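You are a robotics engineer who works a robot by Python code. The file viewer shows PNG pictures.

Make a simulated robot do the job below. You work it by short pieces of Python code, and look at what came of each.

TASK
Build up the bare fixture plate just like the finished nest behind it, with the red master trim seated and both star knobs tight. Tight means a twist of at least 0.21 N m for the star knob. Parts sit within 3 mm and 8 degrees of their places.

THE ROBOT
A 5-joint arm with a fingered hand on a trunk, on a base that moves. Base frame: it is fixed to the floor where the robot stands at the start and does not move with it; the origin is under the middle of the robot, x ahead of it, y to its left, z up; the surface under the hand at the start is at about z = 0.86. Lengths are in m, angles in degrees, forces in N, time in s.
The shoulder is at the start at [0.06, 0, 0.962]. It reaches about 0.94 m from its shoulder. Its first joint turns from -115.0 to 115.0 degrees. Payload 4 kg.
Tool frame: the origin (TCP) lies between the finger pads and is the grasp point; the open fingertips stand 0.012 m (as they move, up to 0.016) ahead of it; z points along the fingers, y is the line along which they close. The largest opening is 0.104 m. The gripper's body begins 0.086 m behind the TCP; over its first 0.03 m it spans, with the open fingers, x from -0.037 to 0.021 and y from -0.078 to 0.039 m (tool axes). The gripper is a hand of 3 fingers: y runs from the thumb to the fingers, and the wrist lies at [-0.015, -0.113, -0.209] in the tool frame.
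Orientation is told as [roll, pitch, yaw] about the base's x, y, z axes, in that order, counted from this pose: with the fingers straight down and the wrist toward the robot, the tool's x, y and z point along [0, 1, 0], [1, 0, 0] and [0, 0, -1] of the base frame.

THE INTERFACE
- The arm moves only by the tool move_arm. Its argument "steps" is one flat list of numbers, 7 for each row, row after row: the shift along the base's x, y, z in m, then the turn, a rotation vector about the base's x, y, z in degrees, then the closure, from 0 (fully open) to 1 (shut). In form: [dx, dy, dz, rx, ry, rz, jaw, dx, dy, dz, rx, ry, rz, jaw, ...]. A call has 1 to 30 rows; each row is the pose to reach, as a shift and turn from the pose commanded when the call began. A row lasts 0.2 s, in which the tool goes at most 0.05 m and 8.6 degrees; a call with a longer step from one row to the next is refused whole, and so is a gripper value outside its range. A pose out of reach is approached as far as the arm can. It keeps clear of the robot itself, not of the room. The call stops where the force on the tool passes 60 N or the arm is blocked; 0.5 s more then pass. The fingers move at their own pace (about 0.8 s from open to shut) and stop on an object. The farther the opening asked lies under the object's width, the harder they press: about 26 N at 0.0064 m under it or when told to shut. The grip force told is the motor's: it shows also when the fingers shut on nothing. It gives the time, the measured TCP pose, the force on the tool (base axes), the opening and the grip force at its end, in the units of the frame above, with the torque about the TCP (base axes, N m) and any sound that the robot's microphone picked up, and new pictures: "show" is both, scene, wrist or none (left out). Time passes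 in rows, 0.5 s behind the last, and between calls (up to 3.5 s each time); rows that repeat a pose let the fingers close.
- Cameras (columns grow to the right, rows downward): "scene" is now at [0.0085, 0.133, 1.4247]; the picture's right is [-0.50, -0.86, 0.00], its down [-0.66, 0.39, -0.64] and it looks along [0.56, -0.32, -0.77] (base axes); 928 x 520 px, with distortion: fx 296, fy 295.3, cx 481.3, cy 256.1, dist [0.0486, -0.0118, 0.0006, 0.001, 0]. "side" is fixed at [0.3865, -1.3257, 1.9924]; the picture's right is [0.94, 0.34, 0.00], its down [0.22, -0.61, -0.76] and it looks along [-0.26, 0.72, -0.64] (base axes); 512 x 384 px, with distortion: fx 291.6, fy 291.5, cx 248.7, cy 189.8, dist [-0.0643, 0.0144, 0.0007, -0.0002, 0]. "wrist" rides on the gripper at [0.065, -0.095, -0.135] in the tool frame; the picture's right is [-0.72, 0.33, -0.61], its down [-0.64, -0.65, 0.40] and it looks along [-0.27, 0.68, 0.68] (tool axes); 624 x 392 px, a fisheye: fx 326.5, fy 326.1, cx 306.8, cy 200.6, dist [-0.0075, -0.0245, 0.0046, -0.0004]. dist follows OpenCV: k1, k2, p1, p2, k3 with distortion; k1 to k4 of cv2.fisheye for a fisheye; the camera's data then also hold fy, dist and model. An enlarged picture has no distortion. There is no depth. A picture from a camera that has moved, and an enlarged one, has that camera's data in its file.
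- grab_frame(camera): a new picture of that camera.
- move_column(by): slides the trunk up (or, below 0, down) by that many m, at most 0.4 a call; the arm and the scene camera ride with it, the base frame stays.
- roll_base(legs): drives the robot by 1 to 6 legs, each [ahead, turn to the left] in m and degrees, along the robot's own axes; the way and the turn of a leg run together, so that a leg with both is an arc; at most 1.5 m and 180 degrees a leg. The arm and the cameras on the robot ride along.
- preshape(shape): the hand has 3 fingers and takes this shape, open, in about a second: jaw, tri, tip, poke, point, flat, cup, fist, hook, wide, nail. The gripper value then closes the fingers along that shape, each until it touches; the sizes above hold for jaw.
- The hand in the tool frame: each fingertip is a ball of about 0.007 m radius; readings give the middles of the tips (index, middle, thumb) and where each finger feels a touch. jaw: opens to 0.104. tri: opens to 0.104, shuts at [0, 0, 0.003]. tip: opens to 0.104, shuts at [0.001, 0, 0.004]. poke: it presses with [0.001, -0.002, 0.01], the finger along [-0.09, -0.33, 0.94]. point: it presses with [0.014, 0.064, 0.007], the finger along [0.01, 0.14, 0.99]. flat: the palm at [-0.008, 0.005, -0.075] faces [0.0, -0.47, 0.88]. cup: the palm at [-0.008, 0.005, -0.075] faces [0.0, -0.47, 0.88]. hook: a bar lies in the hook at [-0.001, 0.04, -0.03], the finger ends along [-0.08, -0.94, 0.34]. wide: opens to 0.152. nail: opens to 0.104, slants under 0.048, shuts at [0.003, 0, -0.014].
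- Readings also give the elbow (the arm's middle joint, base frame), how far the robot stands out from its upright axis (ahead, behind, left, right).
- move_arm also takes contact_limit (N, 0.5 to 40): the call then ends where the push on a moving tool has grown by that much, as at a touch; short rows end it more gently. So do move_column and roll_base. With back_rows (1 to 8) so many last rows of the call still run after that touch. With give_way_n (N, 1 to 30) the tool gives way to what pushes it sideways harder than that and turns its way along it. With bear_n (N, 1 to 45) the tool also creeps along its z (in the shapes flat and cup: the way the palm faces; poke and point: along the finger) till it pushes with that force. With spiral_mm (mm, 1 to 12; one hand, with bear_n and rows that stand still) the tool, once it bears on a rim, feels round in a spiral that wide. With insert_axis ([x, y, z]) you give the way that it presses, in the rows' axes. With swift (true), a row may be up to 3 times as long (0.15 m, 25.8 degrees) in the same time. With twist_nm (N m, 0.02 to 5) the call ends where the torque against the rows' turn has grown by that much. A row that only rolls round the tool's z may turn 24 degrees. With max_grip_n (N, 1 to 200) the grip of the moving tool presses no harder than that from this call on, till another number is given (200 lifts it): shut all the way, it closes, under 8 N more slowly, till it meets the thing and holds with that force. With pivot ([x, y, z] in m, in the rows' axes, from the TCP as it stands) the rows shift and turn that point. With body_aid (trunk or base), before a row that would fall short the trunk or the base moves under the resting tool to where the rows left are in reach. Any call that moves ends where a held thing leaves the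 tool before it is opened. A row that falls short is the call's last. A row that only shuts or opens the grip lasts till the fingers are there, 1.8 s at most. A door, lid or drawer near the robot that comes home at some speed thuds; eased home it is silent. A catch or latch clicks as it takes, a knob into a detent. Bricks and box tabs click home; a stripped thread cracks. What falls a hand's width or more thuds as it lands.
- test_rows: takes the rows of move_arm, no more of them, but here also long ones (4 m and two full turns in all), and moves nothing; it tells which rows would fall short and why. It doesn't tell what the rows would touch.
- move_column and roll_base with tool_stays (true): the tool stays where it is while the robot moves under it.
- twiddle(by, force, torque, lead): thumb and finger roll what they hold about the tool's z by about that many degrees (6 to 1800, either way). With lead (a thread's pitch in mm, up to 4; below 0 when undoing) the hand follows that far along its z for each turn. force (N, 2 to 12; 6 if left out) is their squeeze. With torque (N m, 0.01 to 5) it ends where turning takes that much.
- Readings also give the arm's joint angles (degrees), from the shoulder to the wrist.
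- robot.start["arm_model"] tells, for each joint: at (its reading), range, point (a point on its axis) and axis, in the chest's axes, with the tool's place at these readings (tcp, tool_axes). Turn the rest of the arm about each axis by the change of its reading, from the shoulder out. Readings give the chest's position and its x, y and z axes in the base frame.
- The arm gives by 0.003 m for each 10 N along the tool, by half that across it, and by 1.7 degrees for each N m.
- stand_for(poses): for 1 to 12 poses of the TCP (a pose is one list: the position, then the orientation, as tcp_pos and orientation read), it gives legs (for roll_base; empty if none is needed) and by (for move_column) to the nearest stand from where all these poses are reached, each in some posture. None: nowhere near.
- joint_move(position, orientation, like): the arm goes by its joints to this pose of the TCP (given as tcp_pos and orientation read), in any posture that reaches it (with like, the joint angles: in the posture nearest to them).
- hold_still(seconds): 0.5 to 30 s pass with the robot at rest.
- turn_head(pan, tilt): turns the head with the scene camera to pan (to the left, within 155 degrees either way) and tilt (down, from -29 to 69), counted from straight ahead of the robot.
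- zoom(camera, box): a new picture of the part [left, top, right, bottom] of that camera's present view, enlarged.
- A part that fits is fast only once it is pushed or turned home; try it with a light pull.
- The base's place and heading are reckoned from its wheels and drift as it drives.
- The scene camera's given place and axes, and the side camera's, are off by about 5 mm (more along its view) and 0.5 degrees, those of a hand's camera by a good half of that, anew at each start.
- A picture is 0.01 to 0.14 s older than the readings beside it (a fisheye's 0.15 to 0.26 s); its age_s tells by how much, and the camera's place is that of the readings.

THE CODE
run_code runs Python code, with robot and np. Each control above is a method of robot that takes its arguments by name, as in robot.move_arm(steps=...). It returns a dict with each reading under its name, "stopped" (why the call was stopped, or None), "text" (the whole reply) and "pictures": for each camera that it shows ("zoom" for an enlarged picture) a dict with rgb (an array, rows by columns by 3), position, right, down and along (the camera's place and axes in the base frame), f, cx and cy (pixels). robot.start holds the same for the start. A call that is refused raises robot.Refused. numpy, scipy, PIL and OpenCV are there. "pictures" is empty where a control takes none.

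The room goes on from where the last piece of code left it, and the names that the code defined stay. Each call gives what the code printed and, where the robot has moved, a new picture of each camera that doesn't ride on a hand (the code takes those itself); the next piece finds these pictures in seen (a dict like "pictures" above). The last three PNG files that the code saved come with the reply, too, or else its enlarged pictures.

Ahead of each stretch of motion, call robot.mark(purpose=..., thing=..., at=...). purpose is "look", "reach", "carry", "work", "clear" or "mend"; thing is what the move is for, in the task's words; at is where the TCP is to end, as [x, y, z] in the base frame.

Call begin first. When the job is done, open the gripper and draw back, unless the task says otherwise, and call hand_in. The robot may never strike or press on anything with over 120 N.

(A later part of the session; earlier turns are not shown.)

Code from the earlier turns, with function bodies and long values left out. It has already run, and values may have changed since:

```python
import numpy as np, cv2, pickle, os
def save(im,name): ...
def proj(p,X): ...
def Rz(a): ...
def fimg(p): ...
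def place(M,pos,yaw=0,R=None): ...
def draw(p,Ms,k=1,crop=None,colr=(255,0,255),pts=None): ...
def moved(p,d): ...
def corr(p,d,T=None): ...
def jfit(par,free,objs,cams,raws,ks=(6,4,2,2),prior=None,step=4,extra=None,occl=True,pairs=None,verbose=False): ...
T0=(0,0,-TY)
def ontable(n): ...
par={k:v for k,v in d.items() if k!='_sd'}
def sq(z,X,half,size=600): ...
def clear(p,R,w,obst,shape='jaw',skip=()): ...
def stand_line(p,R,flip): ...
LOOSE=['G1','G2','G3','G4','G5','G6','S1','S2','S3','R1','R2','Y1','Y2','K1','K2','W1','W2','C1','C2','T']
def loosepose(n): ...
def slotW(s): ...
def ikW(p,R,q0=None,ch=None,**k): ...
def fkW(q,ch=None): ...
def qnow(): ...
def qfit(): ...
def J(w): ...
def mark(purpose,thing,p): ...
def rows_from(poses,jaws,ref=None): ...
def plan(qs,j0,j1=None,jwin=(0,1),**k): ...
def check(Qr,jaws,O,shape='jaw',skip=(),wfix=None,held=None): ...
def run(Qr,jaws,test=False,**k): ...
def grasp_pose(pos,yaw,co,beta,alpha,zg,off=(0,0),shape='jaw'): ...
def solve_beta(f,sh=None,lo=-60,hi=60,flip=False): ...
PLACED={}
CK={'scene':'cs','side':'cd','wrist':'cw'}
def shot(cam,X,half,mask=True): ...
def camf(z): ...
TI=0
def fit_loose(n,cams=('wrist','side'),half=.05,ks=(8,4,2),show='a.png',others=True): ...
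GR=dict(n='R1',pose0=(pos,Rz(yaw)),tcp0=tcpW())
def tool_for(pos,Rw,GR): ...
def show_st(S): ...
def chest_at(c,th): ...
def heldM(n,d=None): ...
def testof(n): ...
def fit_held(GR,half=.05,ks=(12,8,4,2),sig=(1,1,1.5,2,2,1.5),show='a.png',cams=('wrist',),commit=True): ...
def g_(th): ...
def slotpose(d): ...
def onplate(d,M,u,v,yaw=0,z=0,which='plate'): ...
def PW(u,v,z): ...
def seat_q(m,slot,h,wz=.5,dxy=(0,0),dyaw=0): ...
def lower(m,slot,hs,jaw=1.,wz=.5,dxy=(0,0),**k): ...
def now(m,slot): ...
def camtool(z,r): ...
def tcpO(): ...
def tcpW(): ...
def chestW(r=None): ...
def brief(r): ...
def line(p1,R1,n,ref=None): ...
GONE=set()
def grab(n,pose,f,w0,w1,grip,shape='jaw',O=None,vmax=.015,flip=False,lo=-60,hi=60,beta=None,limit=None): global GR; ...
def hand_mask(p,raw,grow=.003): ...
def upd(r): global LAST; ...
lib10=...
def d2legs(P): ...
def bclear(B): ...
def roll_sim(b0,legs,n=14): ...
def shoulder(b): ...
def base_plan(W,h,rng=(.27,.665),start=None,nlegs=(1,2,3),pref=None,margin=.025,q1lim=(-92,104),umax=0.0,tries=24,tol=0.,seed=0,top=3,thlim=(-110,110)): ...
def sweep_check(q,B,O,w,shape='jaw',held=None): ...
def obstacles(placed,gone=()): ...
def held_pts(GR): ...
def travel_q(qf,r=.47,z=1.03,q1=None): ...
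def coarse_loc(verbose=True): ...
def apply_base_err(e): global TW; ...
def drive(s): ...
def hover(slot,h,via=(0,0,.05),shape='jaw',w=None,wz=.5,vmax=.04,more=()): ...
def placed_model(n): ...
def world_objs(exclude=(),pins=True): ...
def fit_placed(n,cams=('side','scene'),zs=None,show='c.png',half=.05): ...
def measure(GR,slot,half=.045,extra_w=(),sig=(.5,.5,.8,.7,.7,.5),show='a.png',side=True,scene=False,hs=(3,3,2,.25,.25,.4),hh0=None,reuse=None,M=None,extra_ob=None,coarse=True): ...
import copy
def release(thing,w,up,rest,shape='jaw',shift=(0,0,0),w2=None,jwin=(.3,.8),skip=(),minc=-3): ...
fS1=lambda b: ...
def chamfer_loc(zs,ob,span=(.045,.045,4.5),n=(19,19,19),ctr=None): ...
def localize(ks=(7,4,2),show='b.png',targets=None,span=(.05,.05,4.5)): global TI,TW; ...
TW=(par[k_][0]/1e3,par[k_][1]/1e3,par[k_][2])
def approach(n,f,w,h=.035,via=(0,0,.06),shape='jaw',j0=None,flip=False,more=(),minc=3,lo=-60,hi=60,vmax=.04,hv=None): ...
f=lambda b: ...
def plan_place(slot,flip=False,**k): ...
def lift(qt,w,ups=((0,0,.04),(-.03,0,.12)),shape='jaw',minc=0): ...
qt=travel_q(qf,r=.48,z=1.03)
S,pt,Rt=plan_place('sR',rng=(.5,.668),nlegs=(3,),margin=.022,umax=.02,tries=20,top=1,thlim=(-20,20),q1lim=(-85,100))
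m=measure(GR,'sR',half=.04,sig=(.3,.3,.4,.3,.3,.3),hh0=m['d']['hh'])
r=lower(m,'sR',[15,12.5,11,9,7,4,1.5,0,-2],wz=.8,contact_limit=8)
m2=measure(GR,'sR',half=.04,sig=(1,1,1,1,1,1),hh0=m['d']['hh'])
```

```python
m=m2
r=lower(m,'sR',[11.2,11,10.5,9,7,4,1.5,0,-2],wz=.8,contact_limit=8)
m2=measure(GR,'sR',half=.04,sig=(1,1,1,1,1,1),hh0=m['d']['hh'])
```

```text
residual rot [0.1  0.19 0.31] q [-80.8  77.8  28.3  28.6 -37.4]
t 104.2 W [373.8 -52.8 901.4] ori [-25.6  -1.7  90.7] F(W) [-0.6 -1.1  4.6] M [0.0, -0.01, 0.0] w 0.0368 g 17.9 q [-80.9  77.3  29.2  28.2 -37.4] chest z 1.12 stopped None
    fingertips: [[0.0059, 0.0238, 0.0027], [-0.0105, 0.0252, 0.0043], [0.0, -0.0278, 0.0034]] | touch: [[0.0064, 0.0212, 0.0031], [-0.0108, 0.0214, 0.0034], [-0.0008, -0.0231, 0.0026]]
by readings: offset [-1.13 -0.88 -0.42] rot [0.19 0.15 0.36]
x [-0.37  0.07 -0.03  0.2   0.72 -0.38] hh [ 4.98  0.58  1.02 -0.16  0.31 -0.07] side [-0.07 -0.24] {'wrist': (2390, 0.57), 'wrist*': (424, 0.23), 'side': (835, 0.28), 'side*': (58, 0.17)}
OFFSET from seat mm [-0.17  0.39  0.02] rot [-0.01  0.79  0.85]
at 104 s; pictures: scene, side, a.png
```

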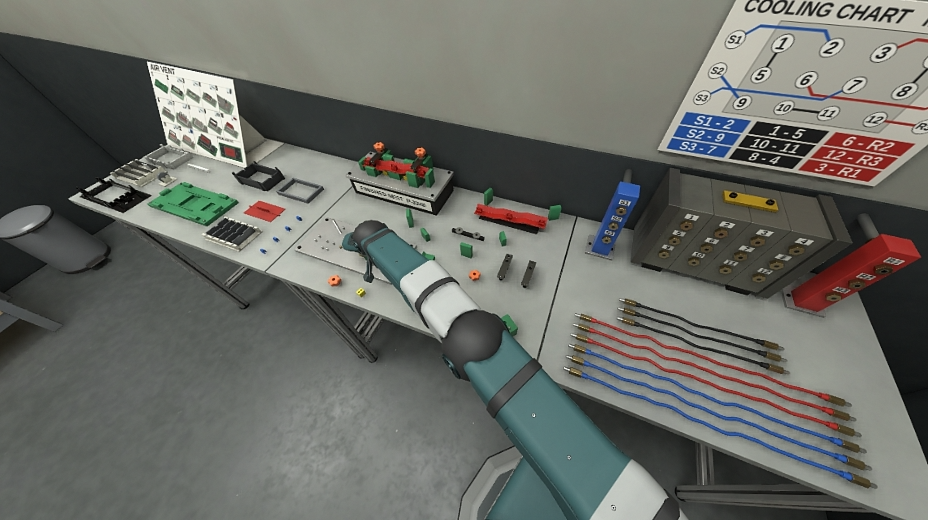

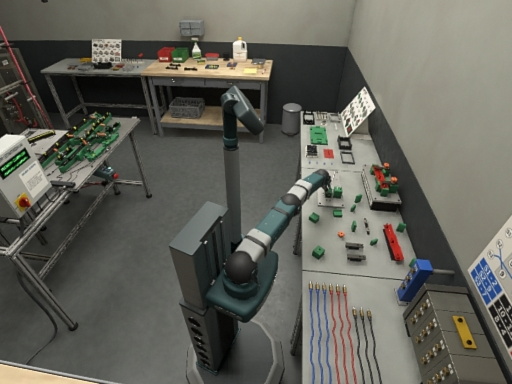

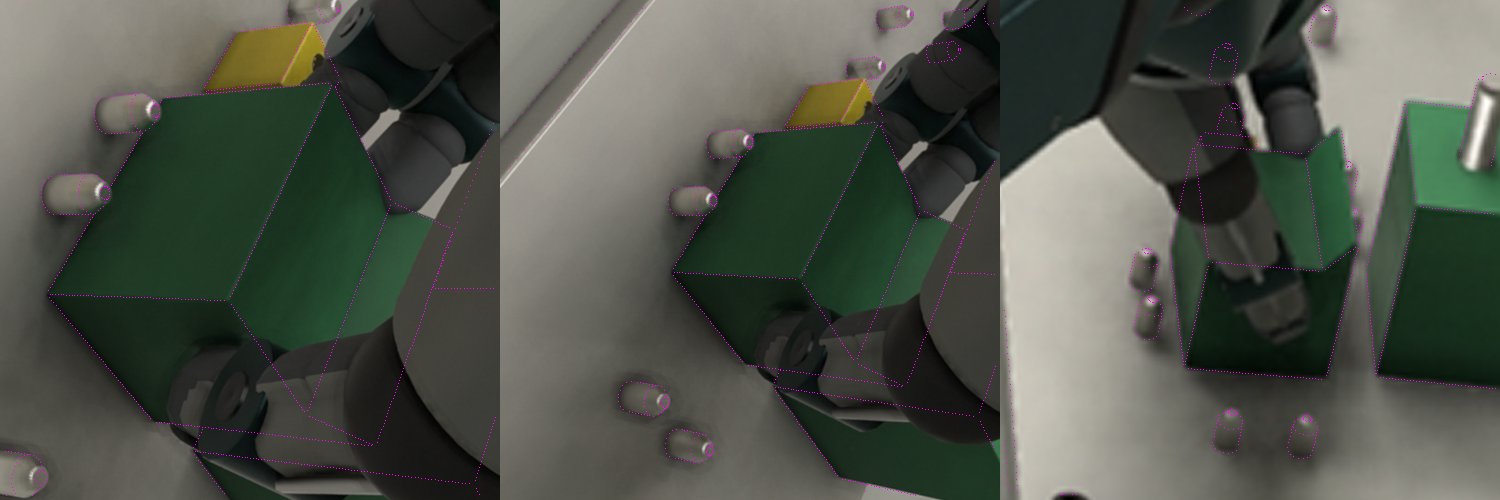

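```python
def rel(dl,jaw,**k):
    M=Rz(-TW[2]); st=[]
    for d_ in dl: st+=[*(M@np.array(d_[:3])/1e3),0,0,0,jaw if len(d_)==3 else d_[3]]
    r=upd(robot.move_arm(steps=[float(v) for v in st],**k)); brief(r); return r
mark('work','tall support block',tcpW()[0])
r=rel([(0,0,-2),(0,0,-4),(0,0,-4)],1.)
```

```text
t 105.1 W [374.1 -51.8 901. ] ori [-25.7  -1.8  90.8] F(W) [-0.2 -0.6  9.6] M [-0.02, 0.0, -0.02] w 0.0368 g 17.8 q [-80.9  77.1  29.8  27.6 -37.4] chest z 1.12 stopped None
    fingertips: [[0.0059, 0.0238, 0.0027], [-0.0105, 0.0252, 0.0043], [-0.0008, -0.0285, 0.0022]] | touch: [[0.0054, 0.0207, 0.0029], [-0.0107, 0.0203, 0.0046], [-0.0013, -0.0228, 0.0034]]
at 105 s; pictures: scene, side
```

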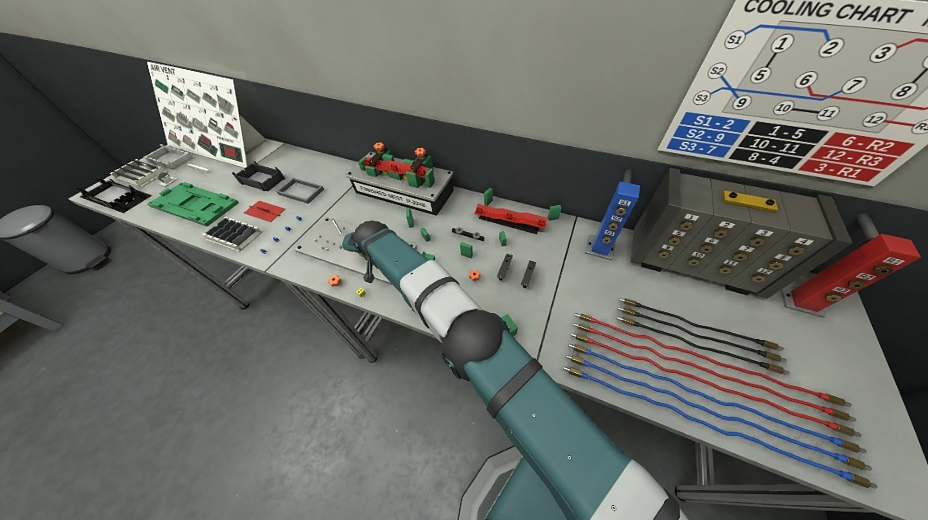

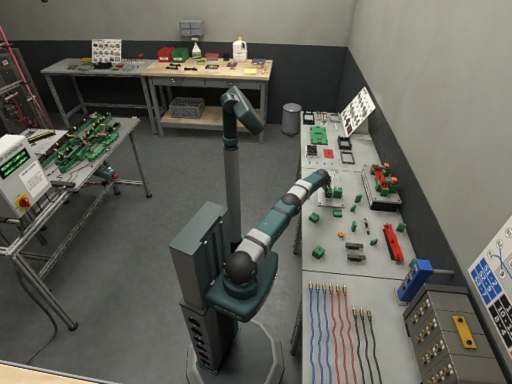

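```python
PLACED['S1']='sR'
pl={**PLACED,'S3':'sM'}
for bb in(-25,-30,-35):
    for off in(0,-.005):
        pq,Rq=grasp_pose(*slotW('sL'),-90,bb,0,.0125,off=(off,0)); print('S2',bb,off,clear(pq,Rq,.05,obstacles(pl,('S2',))))
pl['S2']='sL'
for bb in(-10,0,10,20):
    pq,Rq=grasp_pose(*slotW('yL'),0,bb,0,.0115,shape='tip'); print('Y1',bb,clear(pq,Rq,.021,obstacles(pl,('Y1',)),'tip'))
fS3=lambda b:grasp_pose(*loosepose('S3'),0,b,0,.018)
b=solve_beta(fS3); pg,Rg=fS3(b); print(b,ikW(pg,Rg)[0],clear(pg,Rg,.05,obstacles(PLACED,('S3',))))
pq,Rq=grasp_pose(*slotW('sM'),0,b,0,.018); print(clear(pq,Rq,.045,obstacles(PLACED,('S3',))))
```

```text
S2 -25 0 [(np.float64(-0.7), 'pin_yL'), (np.float64(0.8), 'plate'), (np.float64(7.4), 'pin_eL'), (np.float64(8.3), 'S3')]
S2 -25 -0.005 [(np.float64(0.8), 'plate'), (np.float64(2.5), 'pin_yL'), (np.float64(6.3), 'pin_eL'), (np.float64(10.0), 'S3')]
S2 -30 0 [(np.float64(-0.9), 'pin_yL'), (np.float64(0.1), 'plate'), (np.float64(7.1), 'pin_eL'), (np.float64(8.5), 'S3')]
S2 -30 -0.005 [(np.float64(0.1), 'plate'), (np.float64(2.1), 'pin_yL'), (np.float64(6.3), 'pin_eL'), (np.float64(10.5), 'S3')]
S2 -35 0 [(np.float64(-1.2), 'pin_yL'), (np.float64(-0.6), 'plate'), (np.float64(6.9), 'pin_eL'), (np.float64(8.8), 'S3')]
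S2 -35 -0.005 [(np.float64(-0.6), 'plate'), (np.float64(1.7), 'pin_yL'), (np.float64(6.2), 'pin_eL'), (np.float64(10.7), 'S3')]
Y1 -10 [(np.float64(-5.7), 'S3'), (np.float64(4.1), 'plate'), (np.float64(4.7), 'pin_bL'), (np.float64(8.6), 'pin_yL')]
Y1 0 [(np.float64(-2.0), 'S3'), (np.float64(4.0), 'plate'), (np.float64(4.3), 'pin_bL'), (np.float64(6.6), 'S2')]
Y1 10 [(np.float64(2.0), 'S3'), (np.float64(3.7), 'pin_bL'), (np.float64(3.9), 'plate'), (np.float64(4.0), 'S2')]
Y1 20 [(np.float64(1.3), 'S2'), (np.float64(2.9), 'pin_bL'), (np.float64(3.9), 'plate'), (np.float64(4.0), 'studL')]
-4.113369096815676 [-76.215   41.5713 101.039    0.2007   6.8155] [(np.float64(9.8), 'table'), (np.float64(69.5), 'S2'), (np.float64(71.7), 'plate'), (np.float64(118.1), 'pin_eR')]
[(np.float64(9.8), 'plate'), (np.float64(12.8), 'pin_bR'), (np.float64(16.0), 'pin_bL'), (np.float64(21.0), 'pin_sM')]
at 105 s; pictures: none, as the robot has not moved
```

```python
def release(thing,w,up,rest,shape='jaw',shift=(0,0,0),w2=None,jwin=(.3,.8),skip=(),minc=-3,unload=None,nxt=None):
    p,R=tcpW(); n=GR['n']; q0=ikW(p+np.array(shift),R,q0=qnow())[0]; ql=ikW(p+np.array(shift)+np.array(up),R,q0=qnow())[0]
    Qr,js=plan([ql,*rest],J(w),J(w if w2 is None else w2),jwin=jwin)
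    c,lim=check(Qr[1:],js[1:],obstacles(PLACED,GONE-{n}),shape,skip=skip); assert c>minc and not lim
    mark('clear',thing,fkW(rest[-1])[0] if rest else p+up)
    u=np.array([0,0,0 if unload is None else unload/1e3])
    Qr=np.vstack([q0,q0,Qr]); js=np.r_[1,J(w),js]
    if not unload: Qr,js=Qr[1:],js[1:]
    for i in range(0,len(Qr),30):
        ref=fkW(qfit()); ref=(ref[0]-u*(i==0),ref[1])
        r=upd(robot.move_arm(steps=rows_from([fkW(q) for q in Qr[i:i+30]],js[i:i+30],ref)))
        if r['stopped']: break
    brief(r); GONE.discard(n); return r
qh=ikW(pg+[0,0,.035],Rg)[0]; qa=ikW(pg+[.01,.02,.085],Rg)[0]
r=release('tall support block',.052,[0,0,.05],[qa,qh],skip=('S1',),unload=6,w2=.053)
fit_placed('S1')
res,zs=fit_loose('S3',ks=(24,12,6,3),half=.04)
```

```text
rows 11 min clearance (np.float64(16.2), 'S3', 10)  q end [-76.2  37.4 101.3   4.1   6.8]
t 108.8 W [ 288.4 -254.5  917.9] ori [ 4.2 -0.1 51.5] F(W) [-0.3  0.3 -0.3] M [-0.01, -0.02, -0.02] w 0.0528 g 0.0 q [-76.4  37.2 101.6   3.9   7. ] chest z 1.1196 stopped None
    fingertips: [[0.0062, 0.0337, 0.004], [-0.0111, 0.0334, 0.0038], [0.0001, -0.035, 0.0033]]
S1 in sR du,dv,dyaw,dz [-0.14  0.19  0.89  0.09] sd [0.11 0.16 0.08 0.21] {'side': (62, 0.12), 'scene': (176, 0.13)}
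wrist [ 290.69 -248.98   51.63] delta [ 0.57  5.57 -0.02] [0.01 0.01 0.05] {(0, 'S3'): (180, 0.25)}
side [ 289.87 -255.04   51.41] delta [-0.25 -0.5  -0.24] [0.09 0.12 0.4 ] {(0, 'S3'): (63, 0.2)}
at 109 s; pictures: scene, side, c.png, a.png
```

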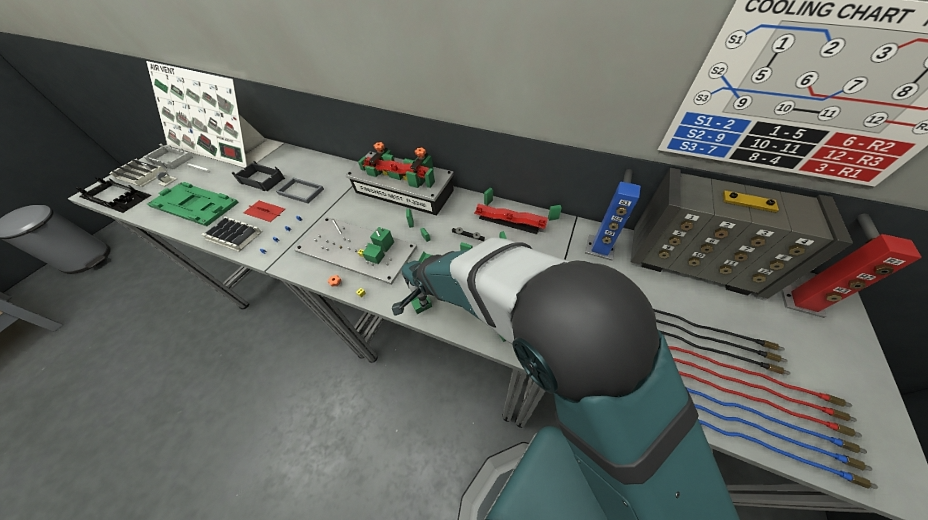

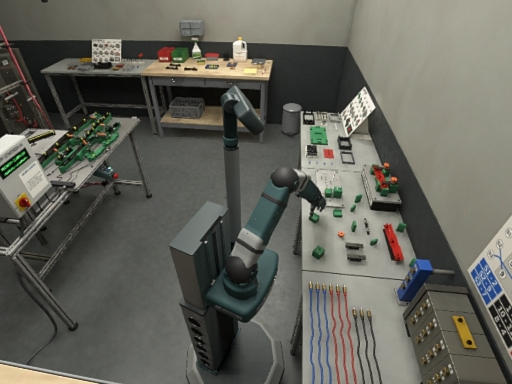

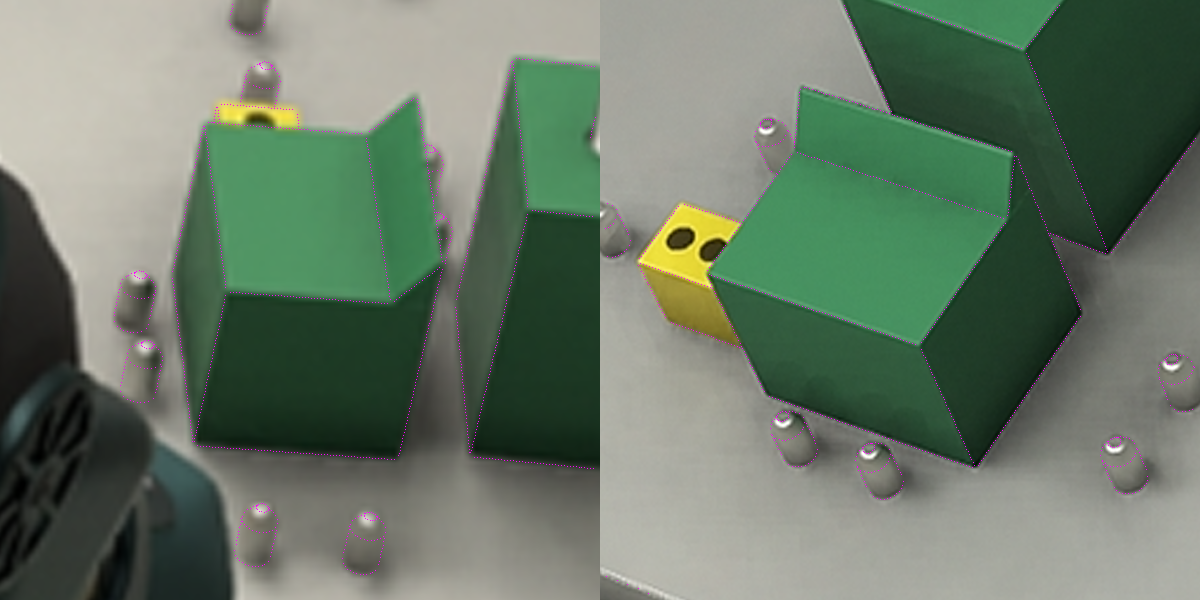

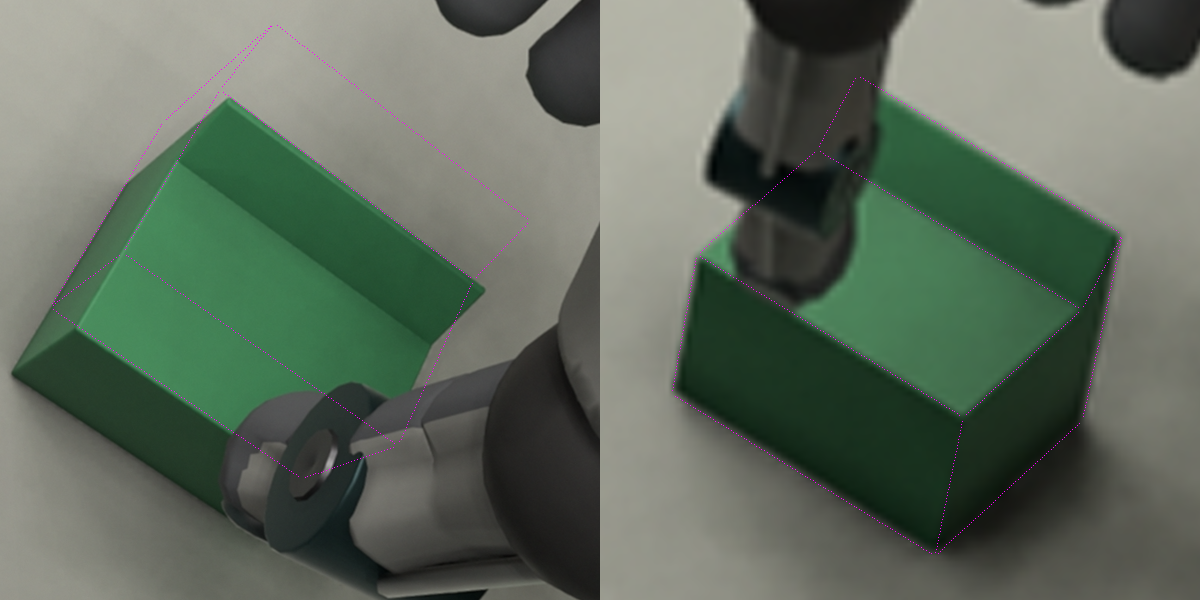

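```python
def cw_(z,d=None):
    d=par if d is None else d
    if z['cam']=='side': return corr(z,d['cd'],T0)
    T=d.get('A%d'%z['Ti']) if z['cam']=='wrist' else None
    if T is None: T=d['T%d'%z['Ti']]
    q=corr(z,d[CK[z['cam']]],(T[0]/1e3,T[1]/1e3,T[2])); hk='h%d'%z['h']
    if z['cam']=='wrist' and hk in d: q=moved(q,d[hk])
    return q
def setA(): par['A%d'%TI]=np.array([TW[0]*1e3,TW[1]*1e3,TW[2]])
_loc=localize
def localize(**k):
    zs=_loc(**k); apply_base_err(np.array([0,0,-.26])); setA(); return zs
def outline_shift(z,M,test,span=.012,occ=(),axes=np.eye(3)[:2]):
    p=cw_(z); h,w=z['rgb'].shape[:2]; k=4; sz=(w//k,h//k); V,F=M
    def sil(V,F):
        m=np.zeros((sz[1],sz[0]),np.uint8); u=(proj(p,V)+.5)/k-.5
        for f in F: cv2.fillPoly(m,[(u[f]*16).astype(np.int32)],1,shift=4)
        return m>0
    g=cv2.resize(test(fimg(z)).astype(np.float32),sz,interpolation=cv2.INTER_AREA)*2-1
    vis=cv2.resize((z['mdepth']>np.linalg.norm(V.mean(0)-p['position'])-.005).astype(np.float32),sz,interpolation=cv2.INTER_AREA)>.9
    for o in occ: vis&=~sil(*o)
    g*=vis; best=(-1e9,None); c=np.zeros(2)
    for st in(span/5,span/20):
        for a in np.arange(-5,6):
            for b in np.arange(-5,6):
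                d=c+st*np.array([a,b]); s=g[sil(V+d@axes,F)].sum()-1e3*np.hypot(*d)*.5
                if s>best[0]: best=(s,d)
        c=best[1]
    return c
def fit_loose(n,cams=('wrist','side'),half=.05,ks=(10,5,3,2),show='a.png'):
    pos,yaw=loosepose(n); X=pos+[0,0,.02 if n[0] in 'GRS' else .008]
    zs=[z for z in (shot(c,X,half*(1.6 if c=='side' else 1)) for c in cams) if z is not None]
    oth=[v[0](par) for k,v in world_objs(pins=False).items() if k!=n and k in LOOSE and np.linalg.norm(v[0](par)[0].mean(0)-X)<.15]
    ob={n:(ontable(n),testof(n))}; res={}
    for z in zs:
        d={**par,n:par[n].copy()}
        if z['cam']=='wrist': d[n][:2]+=outline_shift(z,ontable(n)(par),testof(n),occ=oth)*1e3
        d0=d[n].copy(); d,info=jfit(d,[n],ob,[camf(z)],[z],ks=ks if z['cam']=='wrist' else (6,3,2),prior=lambda d:(d[n]-d0)*.2); res[z['cam']]=d[n]
        print(z['cam'],d[n].round(2),'delta',(d[n]-par[n]).round(2),info)
    save(np.hstack([draw(sq(cw_(z),X,half,450),[ontable(n)({**par,n:res[z['cam']]})]) for z in zs]),show)
    return res,zs
res,zs=fit_loose('S3',half=.045)
```

```text
wrist [ 282.84 -258.7    51.44] delta [-7.28 -4.15 -0.21] {(0, 'S3'): (208, 0.44)}
side [ 290.09 -254.68   51.39] delta [-0.03 -0.13 -0.26] {(0, 'S3'): (63, 0.15)}
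at 109 s; pictures: a.png
```

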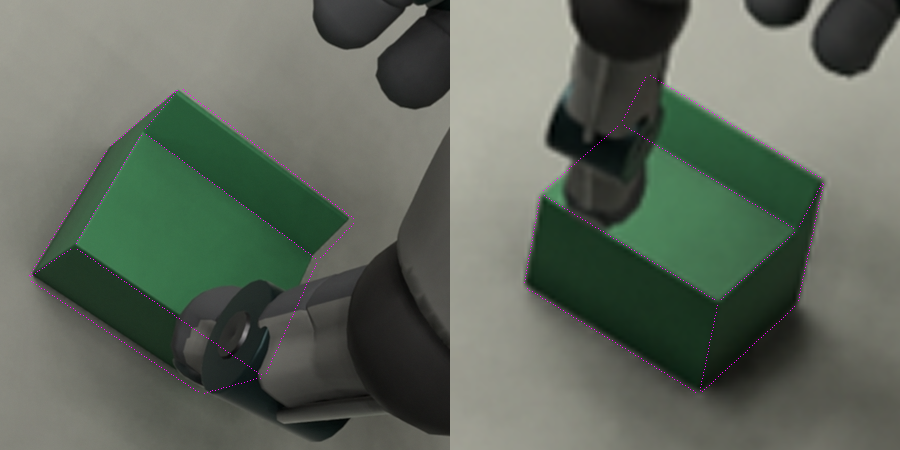

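```python
def fit_loose(n,cams=('wrist','side'),half=.05,ks=(10,5,3,2),show='a.png'):
    pos,yaw=loosepose(n); X=pos+[0,0,.02 if n[0] in 'GRS' else .008]
    zs=[z for z in (shot(c,X,half*(1.6 if c=='side' else 1)) for c in cams) if z is not None]
    oth=[v[0](par) for k,v in world_objs(pins=False).items() if k!=n and k in LOOSE and np.linalg.norm(v[0](par)[0].mean(0)-X)<.15]
    mod=lambda d:place(heldM(n),[d['o'][0]/1e3,d['o'][1]/1e3,pos[2]+d['o'][3]/1e3],d['o'][2])
    ob={n:(mod,testof(n))}; res={}
    for z in zs:
        d={**par,'o':np.r_[par[n],0.]}
        if z['cam']=='wrist': d['o'][:2]+=outline_shift(z,mod(d),testof(n),occ=oth)*1e3
        d0=d['o'].copy(); wz=.7 if z['cam']=='wrist' else 20
        d,info=jfit(d,['o'],ob,[camf(z)],[z],ks=ks if z['cam']=='wrist' else (6,3,2),prior=lambda d:(d['o']-d0)*[.2,.2,.2,wz]); res[z['cam']]=d['o']
        print(z['cam'],d['o'].round(2),'delta',(d['o'][:3]-par[n]).round(2),info)
    save(np.hstack([draw(sq(cw_(z),X,half,450),[mod({'o':res[z['cam']]})]) for z in zs]),show)
    return res,zs
res,zs=fit_loose('S3',half=.045,cams=('wrist',))
r=upd(robot.hold_still(seconds=.5))
res,zs=fit_loose('S3',half=.045)
```

```text
wrist [ 285.89 -256.57   51.67   -6.13] delta [-4.24 -2.02  0.02] {(0, 'S3'): (327, 0.23)}
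wrist [ 287.36 -254.89   51.63   -2.03] delta [-2.76 -0.34 -0.02] {(0, 'S3'): (321, 0.22)}
side [ 290.09 -254.67   51.36   -0.  ] delta [-0.04 -0.12 -0.29] {(0, 'S3'): (62, 0.15)}
at 109 s; pictures: scene, side, a.png
```

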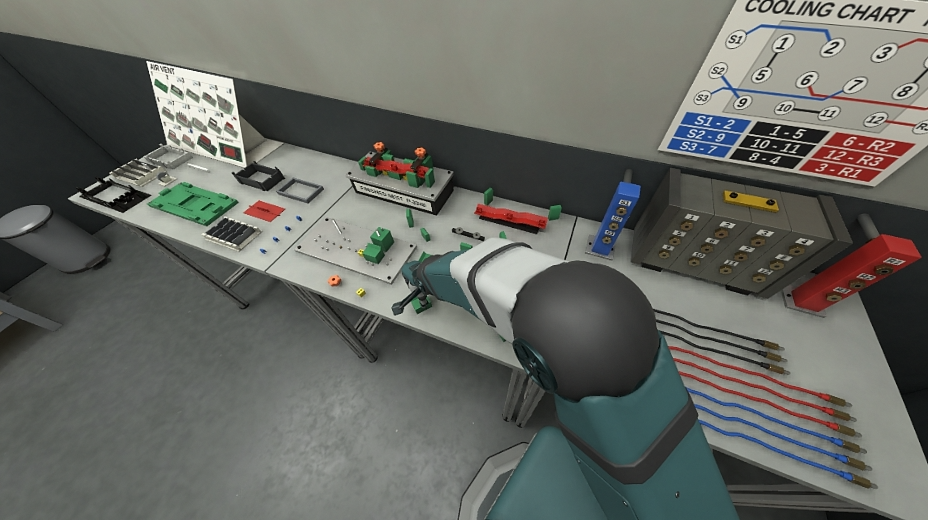

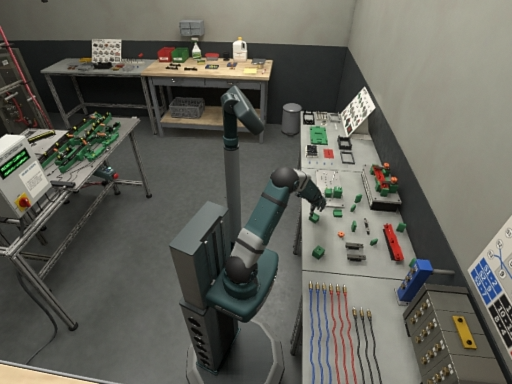

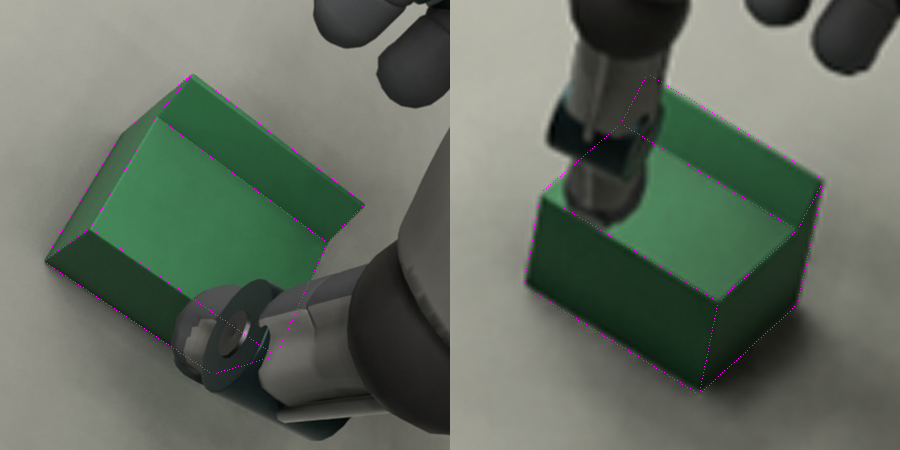

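```python
def wpose(res,n,kz=.6):
    o=res['wrist']; return np.array([o[0]/1e3,o[1]/1e3,loosepose(n)[0][2]+kz*o[3]/1e3]),o[2]
lib10=lib10.replace("np.minimum(margin,c0-.002+dist*.2)","np.minimum(margin+.018*np.cumsum(np.r_[0,np.linalg.norm(np.diff(B[:,:2],axis=0),axis=1)]),c0-.002+dist*.2)"); exec(lib10)
pose=wpose(res,'S3'); f=lambda b:grasp_pose(*pose,0,b,0,.018)
r=grab('S3',pose,f,.053,.047,18)
S,pt,Rt=plan_place('sM',rng=(.33,.62),pref=lambda b,r:.3*abs(b[2]+90),nlegs=(2,3),margin=.015,umax=-.02,top=4,q1lim=(-88,100))
```

```text
beta -4.2 q [-76.4  41.4 101.7  -0.2   7. ] [0. 0. 0.]
t 111.8 W [ 288.3 -255.2  881.3] ori [ 4.2 -0.1 51.7] F(W) [0.  0.  0.5] M [0.03, 0.02, 0.0] w 0.0287 g 18.4 q [-76.4  41.4 101.8  -0.5   7. ] chest z 1.1196 stopped None
    fingertips: [[0.0066, 0.0204, 0.0042], [-0.0114, 0.021, 0.0037], [0.0001, -0.0229, 0.0025]] | touch: [[0.0075, 0.0159, 0.0041], [-0.0109, 0.0164, 0.0044], [0.0003, -0.0185, 0.0024]]
err [ 1.48 -0.72  0.05] [ 0.11 -0.08  0.07]
0 cost 1.83 legs [[-0.217, -54.022], [-0.625, -9.919]] end [ -0.358   0.003 -83.072] r 0.620 q1 -88 clear 0.063
1 cost 1.93 legs [[-0.1, -32.855], [-0.276, -25.781], [-0.463, -5.304]] end [ -0.358   0.003 -83.072] r 0.620 q1 -88 clear 0.056
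2 cost 2.89 legs [[-0.139, 85.293], [0.738, 25.489]] end [-0.06  -0.092 91.651] r 0.330 q1 87 clear 0.024
3 cost 2.89 legs [[-0.204, 48.985], [0.208, 48.866], [0.531, 2.448]] end [-0.071 -0.091 81.167] r 0.330 q1 76 clear 0.063
at 112 s; pictures: scene, side
```

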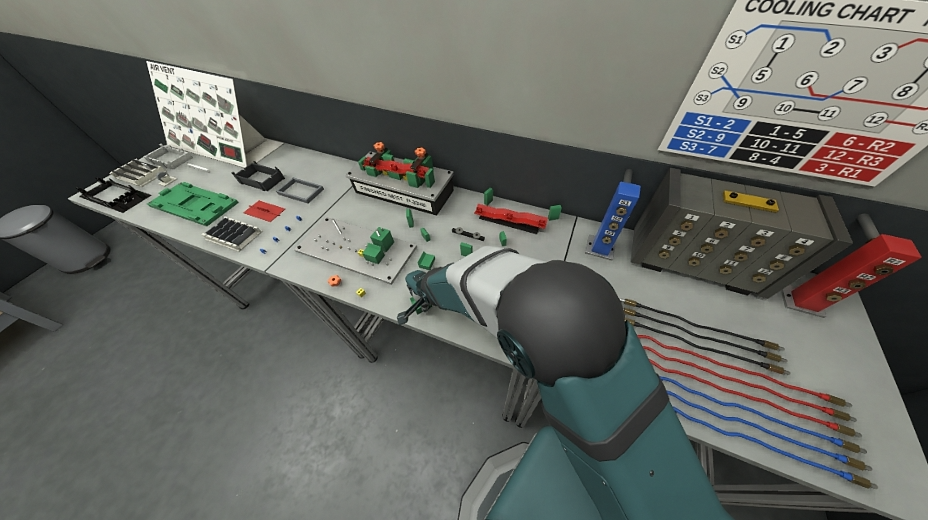

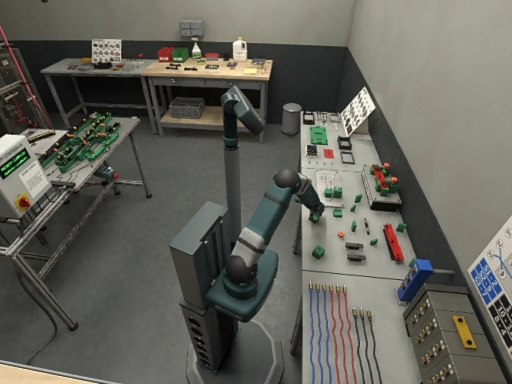

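```python
def carry(thing,slot,w,flip=False,ups=((0,0,.04),(-.03,0,.12)),rt=.48,zt=1.03,shape='jaw',half=.04,sig=(2,2,2,2,2,2),pick=0,go=True,**k):
    global S,pt,Rt
    S,pt,Rt=plan_place(slot,flip,**k); s=S[pick]; mark('carry',thing,pt)
    qf=ikW(pt,Rt,ch=chest_at(s['b'][:2],s['b'][2]),q0=qnow())[0]; qt=travel_q(qf,r=rt,z=zt); print('final q',qf.round(1))
    c=sweep_check(qt,s['B'],obstacles(PLACED,GONE),w,shape,held=held_pts(GR)); assert c[0]>35
    p,R=tcpW(); qs=[ikW(p+np.array(u),R,q0=qnow())[0] for u in ups]
    Qr,js=plan([*qs,qt],1.); c,lim=check(Qr[1:],js[1:],obstacles(PLACED,GONE),shape,wfix=w,held=held_pts(GR)); assert c>3 and not lim
    tx=robot.test_rows(steps=rows_from([fkW(q) for q in Qr[:30]],js[:30],fkW(qfit())))['text'].split('\n')[0]; assert 'every row' in tx,tx
    r=run(Qr,js); assert not r['stopped']
    x=fit_held(GR,half=half,ks=(16,8,4,2),sig=sig)
    if not go or abs(x[:3]).max()>4 or abs(x[3:]).max()>4: print('NOT DRIVING'); return
    k2={**k,'nlegs':(len(s['legs']),),'thlim':(s['b'][2]-12,s['b'][2]+12),'top':1}
    S,pt,Rt=plan_place(slot,flip,**k2)
    r=drive(S[0]); localize(); q,e,rr=ikW(pt,Rt,tool=GR['t'],q0=qnow()); print('at slot q',q.round(1),'pos err',round(e*1e3,1),'rot',rr.round(2))
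carry('middle support block','sM',.035,ups=((0,0,.04),(0,0,.12)),rng=(.33,.40),pref=lambda b,r:.3*abs(b[2]+90),nlegs=(2,3),margin=.015,umax=-.02,top=2,q1lim=(-88,100))
```

```text
0 cost 2.13 legs [[-0.014, -70.879], [-0.772, 6.938]] end [ -0.139   0.022 -83.072] r 0.400 q1 -88 clear 0.017
1 cost 2.17 legs [[0.047, -35.676], [-0.181, -35.438], [-0.639, 7.173]] end [ -0.139   0.022 -83.072] r 0.400 q1 -88 clear 0.016
final q [-88.   29.5 122.3  -9.1   7. ]
sweep clearance (np.float64(75.8), 'held-studR') tcp u 0.16..0.39 v -0.81..0.02 z 1.030
rows 9 min clearance (np.float64(43.3), 'table', 0)  q end [-88.    7.  126.    9.7   7. ]
t 114.2 W [ 125.9 -326.3 1029. ] ori [ 4.3  0.  63.3] F(W) [-0.6  0.5 -0.8] M [-0.02, 0.02, 0.03] w 0.0296 g 17.6 q [-88.1   7.  126.1   9.8   7.1] chest z 1.1196 stopped None
    fingertips: [[0.0046, 0.0205, 0.0033], [-0.0108, 0.0212, 0.0032], [0.001, -0.0236, 0.0033]] | touch: [[0.0052, 0.0167, 0.005], [-0.011, 0.0162, 0.0034], [-0.0002, -0.0189, 0.0023]]
in-hand change [-0.16 -0.17 -0.54 -0.69 -0.81  0.43] [0.02 0.04 0.05 0.04 0.03 0.03] {(0, 'S3'): (315, 0.13)}
0 cost 2.16 legs [[-0.027, -73.598], [-0.747, 11.305]] end [ -0.137   0.006 -81.425] r 0.400 q1 -88 clear 0.018
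t 121.3 stopped None planned [ -0.137   0.006 -81.425] odo [ -0.125   0.012 -82.088]
    ['touch: [[0.0048, 0.0169, 0.0039], [-0.0114, 0.0177, 0.0039], [-0.0001, -0.0181, 0.0026]]']
base [ -0.136   0.017 -81.371] odometry error [-10.79   4.68   0.72] chamfer 0.61 n 1728 med 0.27
at slot q [-87.1  29.3 122.7  -8.8   7.5] pos err 0.0 rot [-0.55 -0.05 -0.37]
at 121 s; pictures: scene, side, a.png, b.png
```

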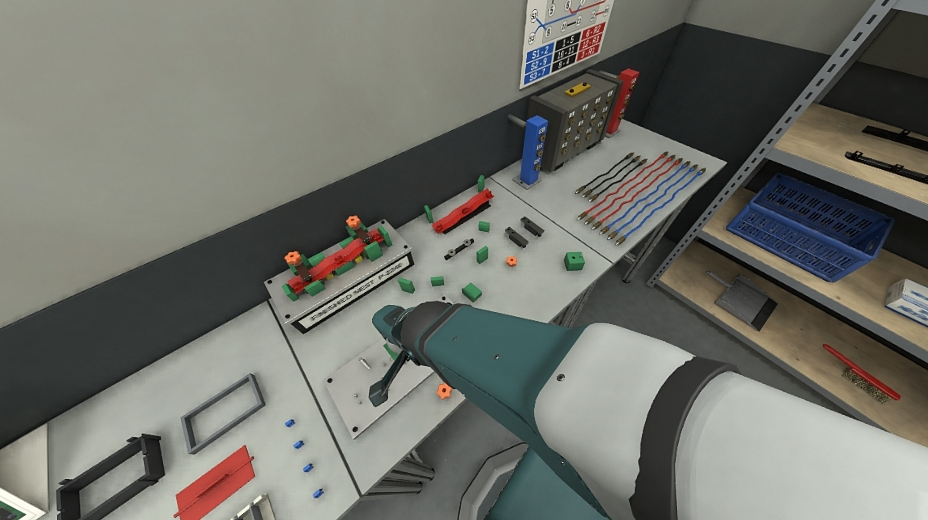

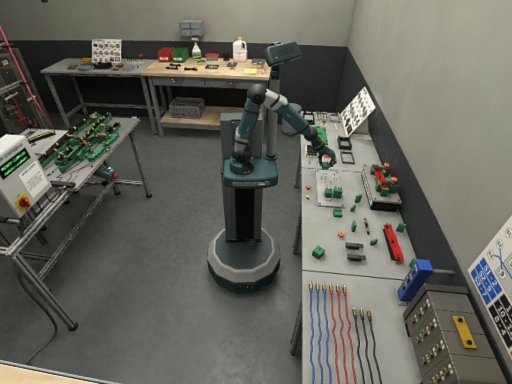

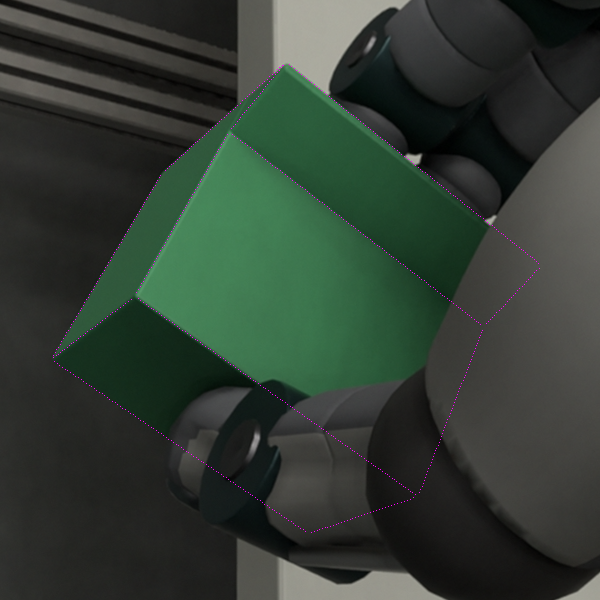

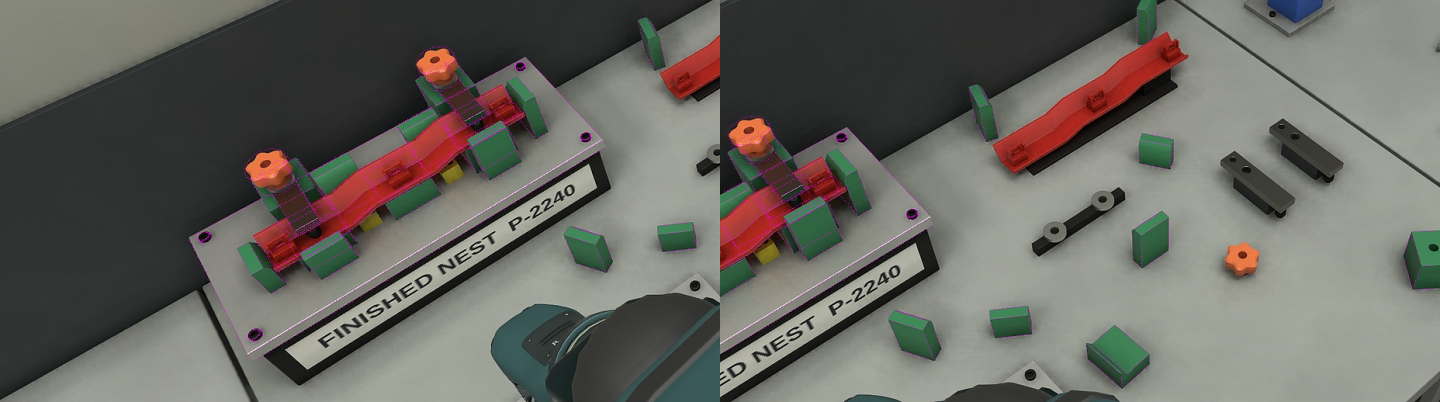

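```python
def hover(slot,h,via=(0,0,.05),shape='jaw',w=None,wz=.7,vmax=.04,more=(),minc=1):
    ps,ys=slotW(slot); pt,Rt=tool_for(ps,Rz(ys),GR); k=dict(tool=GR['t'],wrot=np.diag([1,1,wz]),q0=qnow())
    qh,e,rr=ikW(pt+[0,0,h],Rt,**k); qa=ikW(pt+[0,0,h]+np.array(via),Rt,**k)[0]; print('residual rot',rr.round(2))
    Qr,js=plan([*more,qa,qh],1.,vmax=vmax); c,lim=check(Qr,js,obstacles(PLACED,GONE),shape,wfix=w,held=held_pts(GR))
    assert c>minc and not lim
    Qr=np.vstack([Qr,qh,qh]); js=np.r_[js,1,1]
    r=run(Qr,js); return r
def seat(slot,half=.04,top=10.6,limit=7,wz=.8,end=-1.5,tries=2,**mk_):
    global m
    m=measure(GR,slot,half=half,sig=(.3,.3,.4,.3,.3,.3),**mk_)
    for t in range(tries):
        if abs(m['e'][:2]).max()>7 or abs(m['rot']).max()>4: print('TOO FAR OFF'); return False
        h0=m['e'][2]; hs=[max(h0-2,top+.7),top+.7,top,top-1.5,top-3.5,(top-3.5)/2,1,0,end] if h0>top+1.5 else [top+.7,top+.5,top,top-1.5,top-3.5,(top-3.5)/2,1,0,end]
        r=lower(m,slot,hs,wz=wz,contact_limit=limit)
        m=measure(GR,slot,half=half,sig=(1,1,1,1,1,1),hh0=m['d']['hh'],**{k:v for k,v in mk_.items() if k!='hh0'})
        if m['e'][2]<2: return True
        if m['e'][2]<top-2.5: print('PART WAY'); return False
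    return False
r=hover('sM',.016,via=(-.005,0,.05),w=.035)
ok=seat('sM'); print(ok)
```

```text
residual rot [-0.41 -0.04 -0.57]
rows 6 min clearance (np.float64(11.5), 'held-pin_bL', 5)  q end [-87.1  27.  122.8  -6.5   7.8]
t 124.0 W [381.   26.1 910.4] ori [ 4.8  0.6 -0.8] F(W) [ 0.2 -0.6  0.2] M [-0.02, 0.0, -0.01] w 0.0281 g 17.9 q [-87.2  26.7 123.   -6.4   7.8] chest z 1.1204 stopped None
    mean force: [0.19, 0.15, -0.43] | fingertips: [[0.0046, 0.0205, 0.0033], [-0.0116, 0.0207, 0.0042], [0.0, -0.0226, 0.003]] | touch: [[0.0046, 0.0176, 0.0033], [-0.0111, 0.0173, 0.0035], [-0.0004, -0.0176, 0.0036]]
x [-0.2   0.42 -0.09 -0.05 -0.28 -0.25] hh [0.92 0.31 0.35 0.04 0.26 0.33] side [-0.07 -0.1 ] {'wrist': (3025, 0.51), 'wrist*': (354, 0.23), 'side': (811, 0.29), 'side*': (55, 0.37)}
OFFSET from seat mm [ 0.82  0.05 16.64] rot [-0.53  0.23 -0.06]
residual rot [-0.33 -0.03 -0.36] q [-87.2  29.5 123.1  -9.6   8.2]
t 126.1 W [379.2  24.1 892. ] ori [ 5.   0.2 -1.2] F(W) [0.  0.  1.9] M [0.03, -0.02, -0.01] w 0.0281 g 18.5 q [-87.2  29.3 123.2  -9.6   8.4] chest z 1.1194 stopped None
    fingertips: [[0.0046, 0.0205, 0.0033], [-0.0116, 0.0207, 0.0042], [0.0, -0.0226, 0.003]] | touch: [[0.0057, 0.0173, 0.0035], [-0.0108, 0.0168, 0.0047], [0.0007, -0.0188, 0.0028]]
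by readings: offset [-0.85 -1.85 -1.76] rot [-0.24 -0.12 -0.45]
x [-0.14  0.12  0.05 -0.05  0.03 -0.2 ] hh [2.15 2.45 1.19 0.1  0.31 0.23] side [ 0.06 -0.22] {'wrist': (2936, 0.5), 'wrist*': (350, 0.2), 'side': (872, 0.26), 'side*': (44, 0.35)}
OFFSET from seat mm [ 0.5   0.18 -0.98] rot [-0.15 -0.13 -0.36]
True
at 126 s; pictures: scene, side, a.png
```

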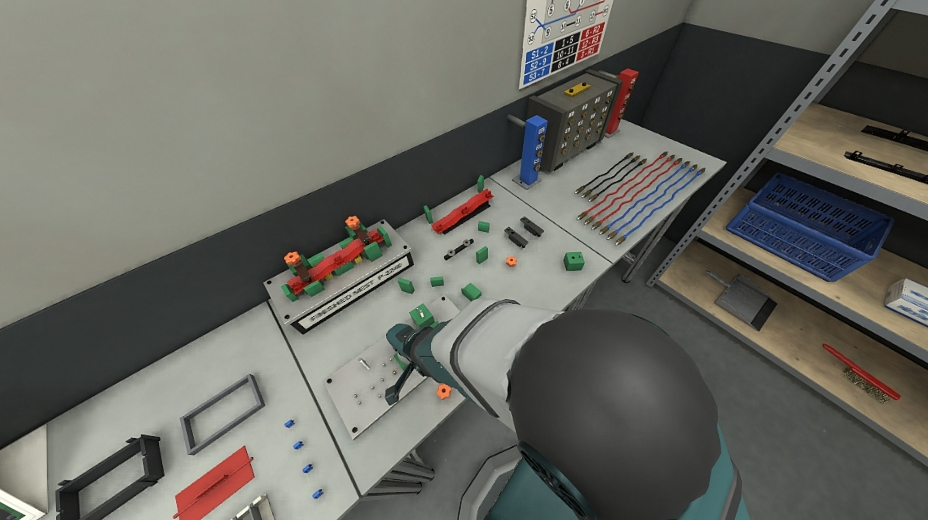

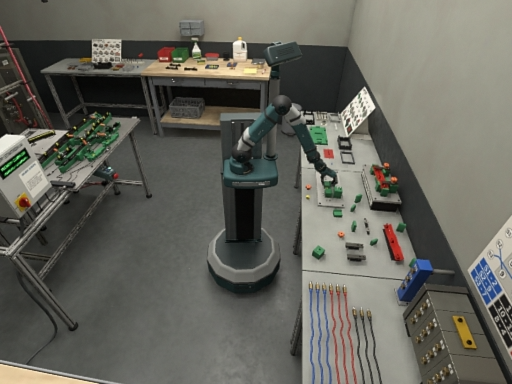

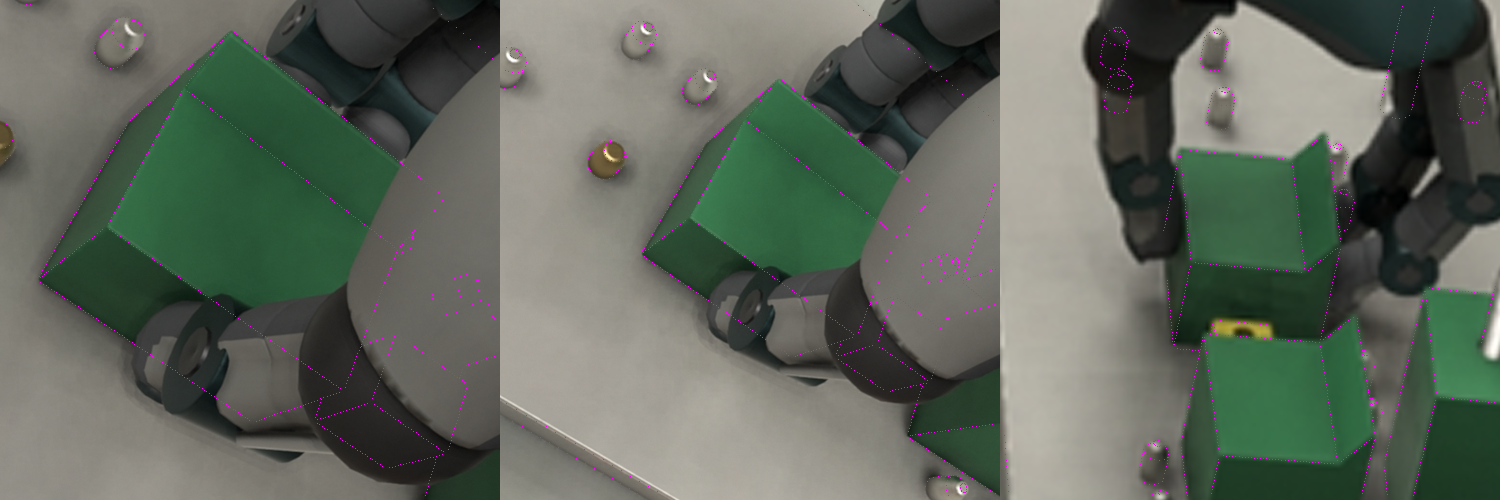

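```python
par['sh'][2]=25.6; PLACED['S3']='sM'
def next_pick(f,b,flip=False,rt=.5,zt=1.04,pick=0,**k):
    global S,pg,Rg,qt
    pg,Rg=f(b); W,h=stand_line(pg,Rg,flip); S=base_plan(W,h,**k); s=S[pick]
    qf=ikW(pg,Rg,ch=chest_at(s['b'][:2],s['b'][2]),q0=qnow())[0]; qt=travel_q(qf,r=rt,z=zt); print('pick q',qf.round(1))
    c=sweep_check(qt,s['B'],obstacles(PLACED),.104); assert c[0]>30
    return s
def pairinfo(n,slot,co,bs,zg,w,al=0,off=(0,0),shape='jaw',fp=False,fl=False,us=-.06,w2=None):
    for bb in bs:
        out=[]
        for pose,fl_,ww in((loosepose(n),fp,w),(slotW(slot),fl,w2 or w)):
            p,R=grasp_pose(*pose,co,bb,al,zg,off=off,shape=shape); W,h=stand_line(p,R,fl_); r=(W[0]-us)/h[0]
            out.append('az %.1f v %.2f r %.3f %s'%(np.degrees(np.arctan2(h[1],h[0])),W[1]-r*h[1],r,' '.join('%s:%g'%(m_,dd) for dd,m_ in clear(p,R,ww,obstacles(PLACED,(n,)),shape)[:3])))
        print(n,slot,'b',bb,'|',' | '.join(out))
pairinfo('G3','eR',0,(28,31,34,37),.0405,.028,w2=.021)
fG=lambda b:grasp_pose(*loosepose('G3'),0,b,0,.0405)
s=next_pick(fG,33,rng=(.35,.66),nlegs=(1,2),margin=.015,umax=-.05,pref=lambda b,r:.2*abs(b[2]+90),q1lim=(-88,100))
```

```text
G3 eR b 28 | az -33.7 v 0.08 r 0.530 table:29.8 W2:39.9 K2:45.3 | az 57.4 v -0.76 r 0.650 S1:1.5 R1:16.4 pin_eR:23.4
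G3 eR b 31 | az -36.1 v 0.12 r 0.546 table:29.5 W2:39.6 K2:45.3 | az 54.9 v -0.70 r 0.592 S1:1.2 R1:16.6 pin_eR:23.1
G3 eR b 34 | az -38.3 v 0.16 r 0.563 table:29.2 W2:39.3 K2:45.3 | az 52.7 v -0.65 r 0.546 S1:0.9 R1:16.9 pin_eR:22.9
G3 eR b 37 | az -40.4 v 0.19 r 0.580 table:28.9 W2:38.9 K2:45.3 | az 50.7 v -0.61 r 0.507 S1:0.7 R1:17.1 pin_eR:22.6
0 cost 0.57 legs [[-0.252, -19.687]] end [  -0.13     0.266 -101.369] r 0.660 q1 -64 clear 0.058
1 cost 0.62 legs [[-0.072, -8.341], [-0.18, 0.004]] end [ -0.141   0.267 -90.018] r 0.660 q1 -52 clear 0.065
pick q [-63.8  67.3  49.9  14.9 -47.2]
sweep clearance (np.float64(135.8), 'S1') tcp u 0.24..0.33 v -0.21..-0.11 z 1.040
at 126 s; pictures: none, as the robot has not moved
```

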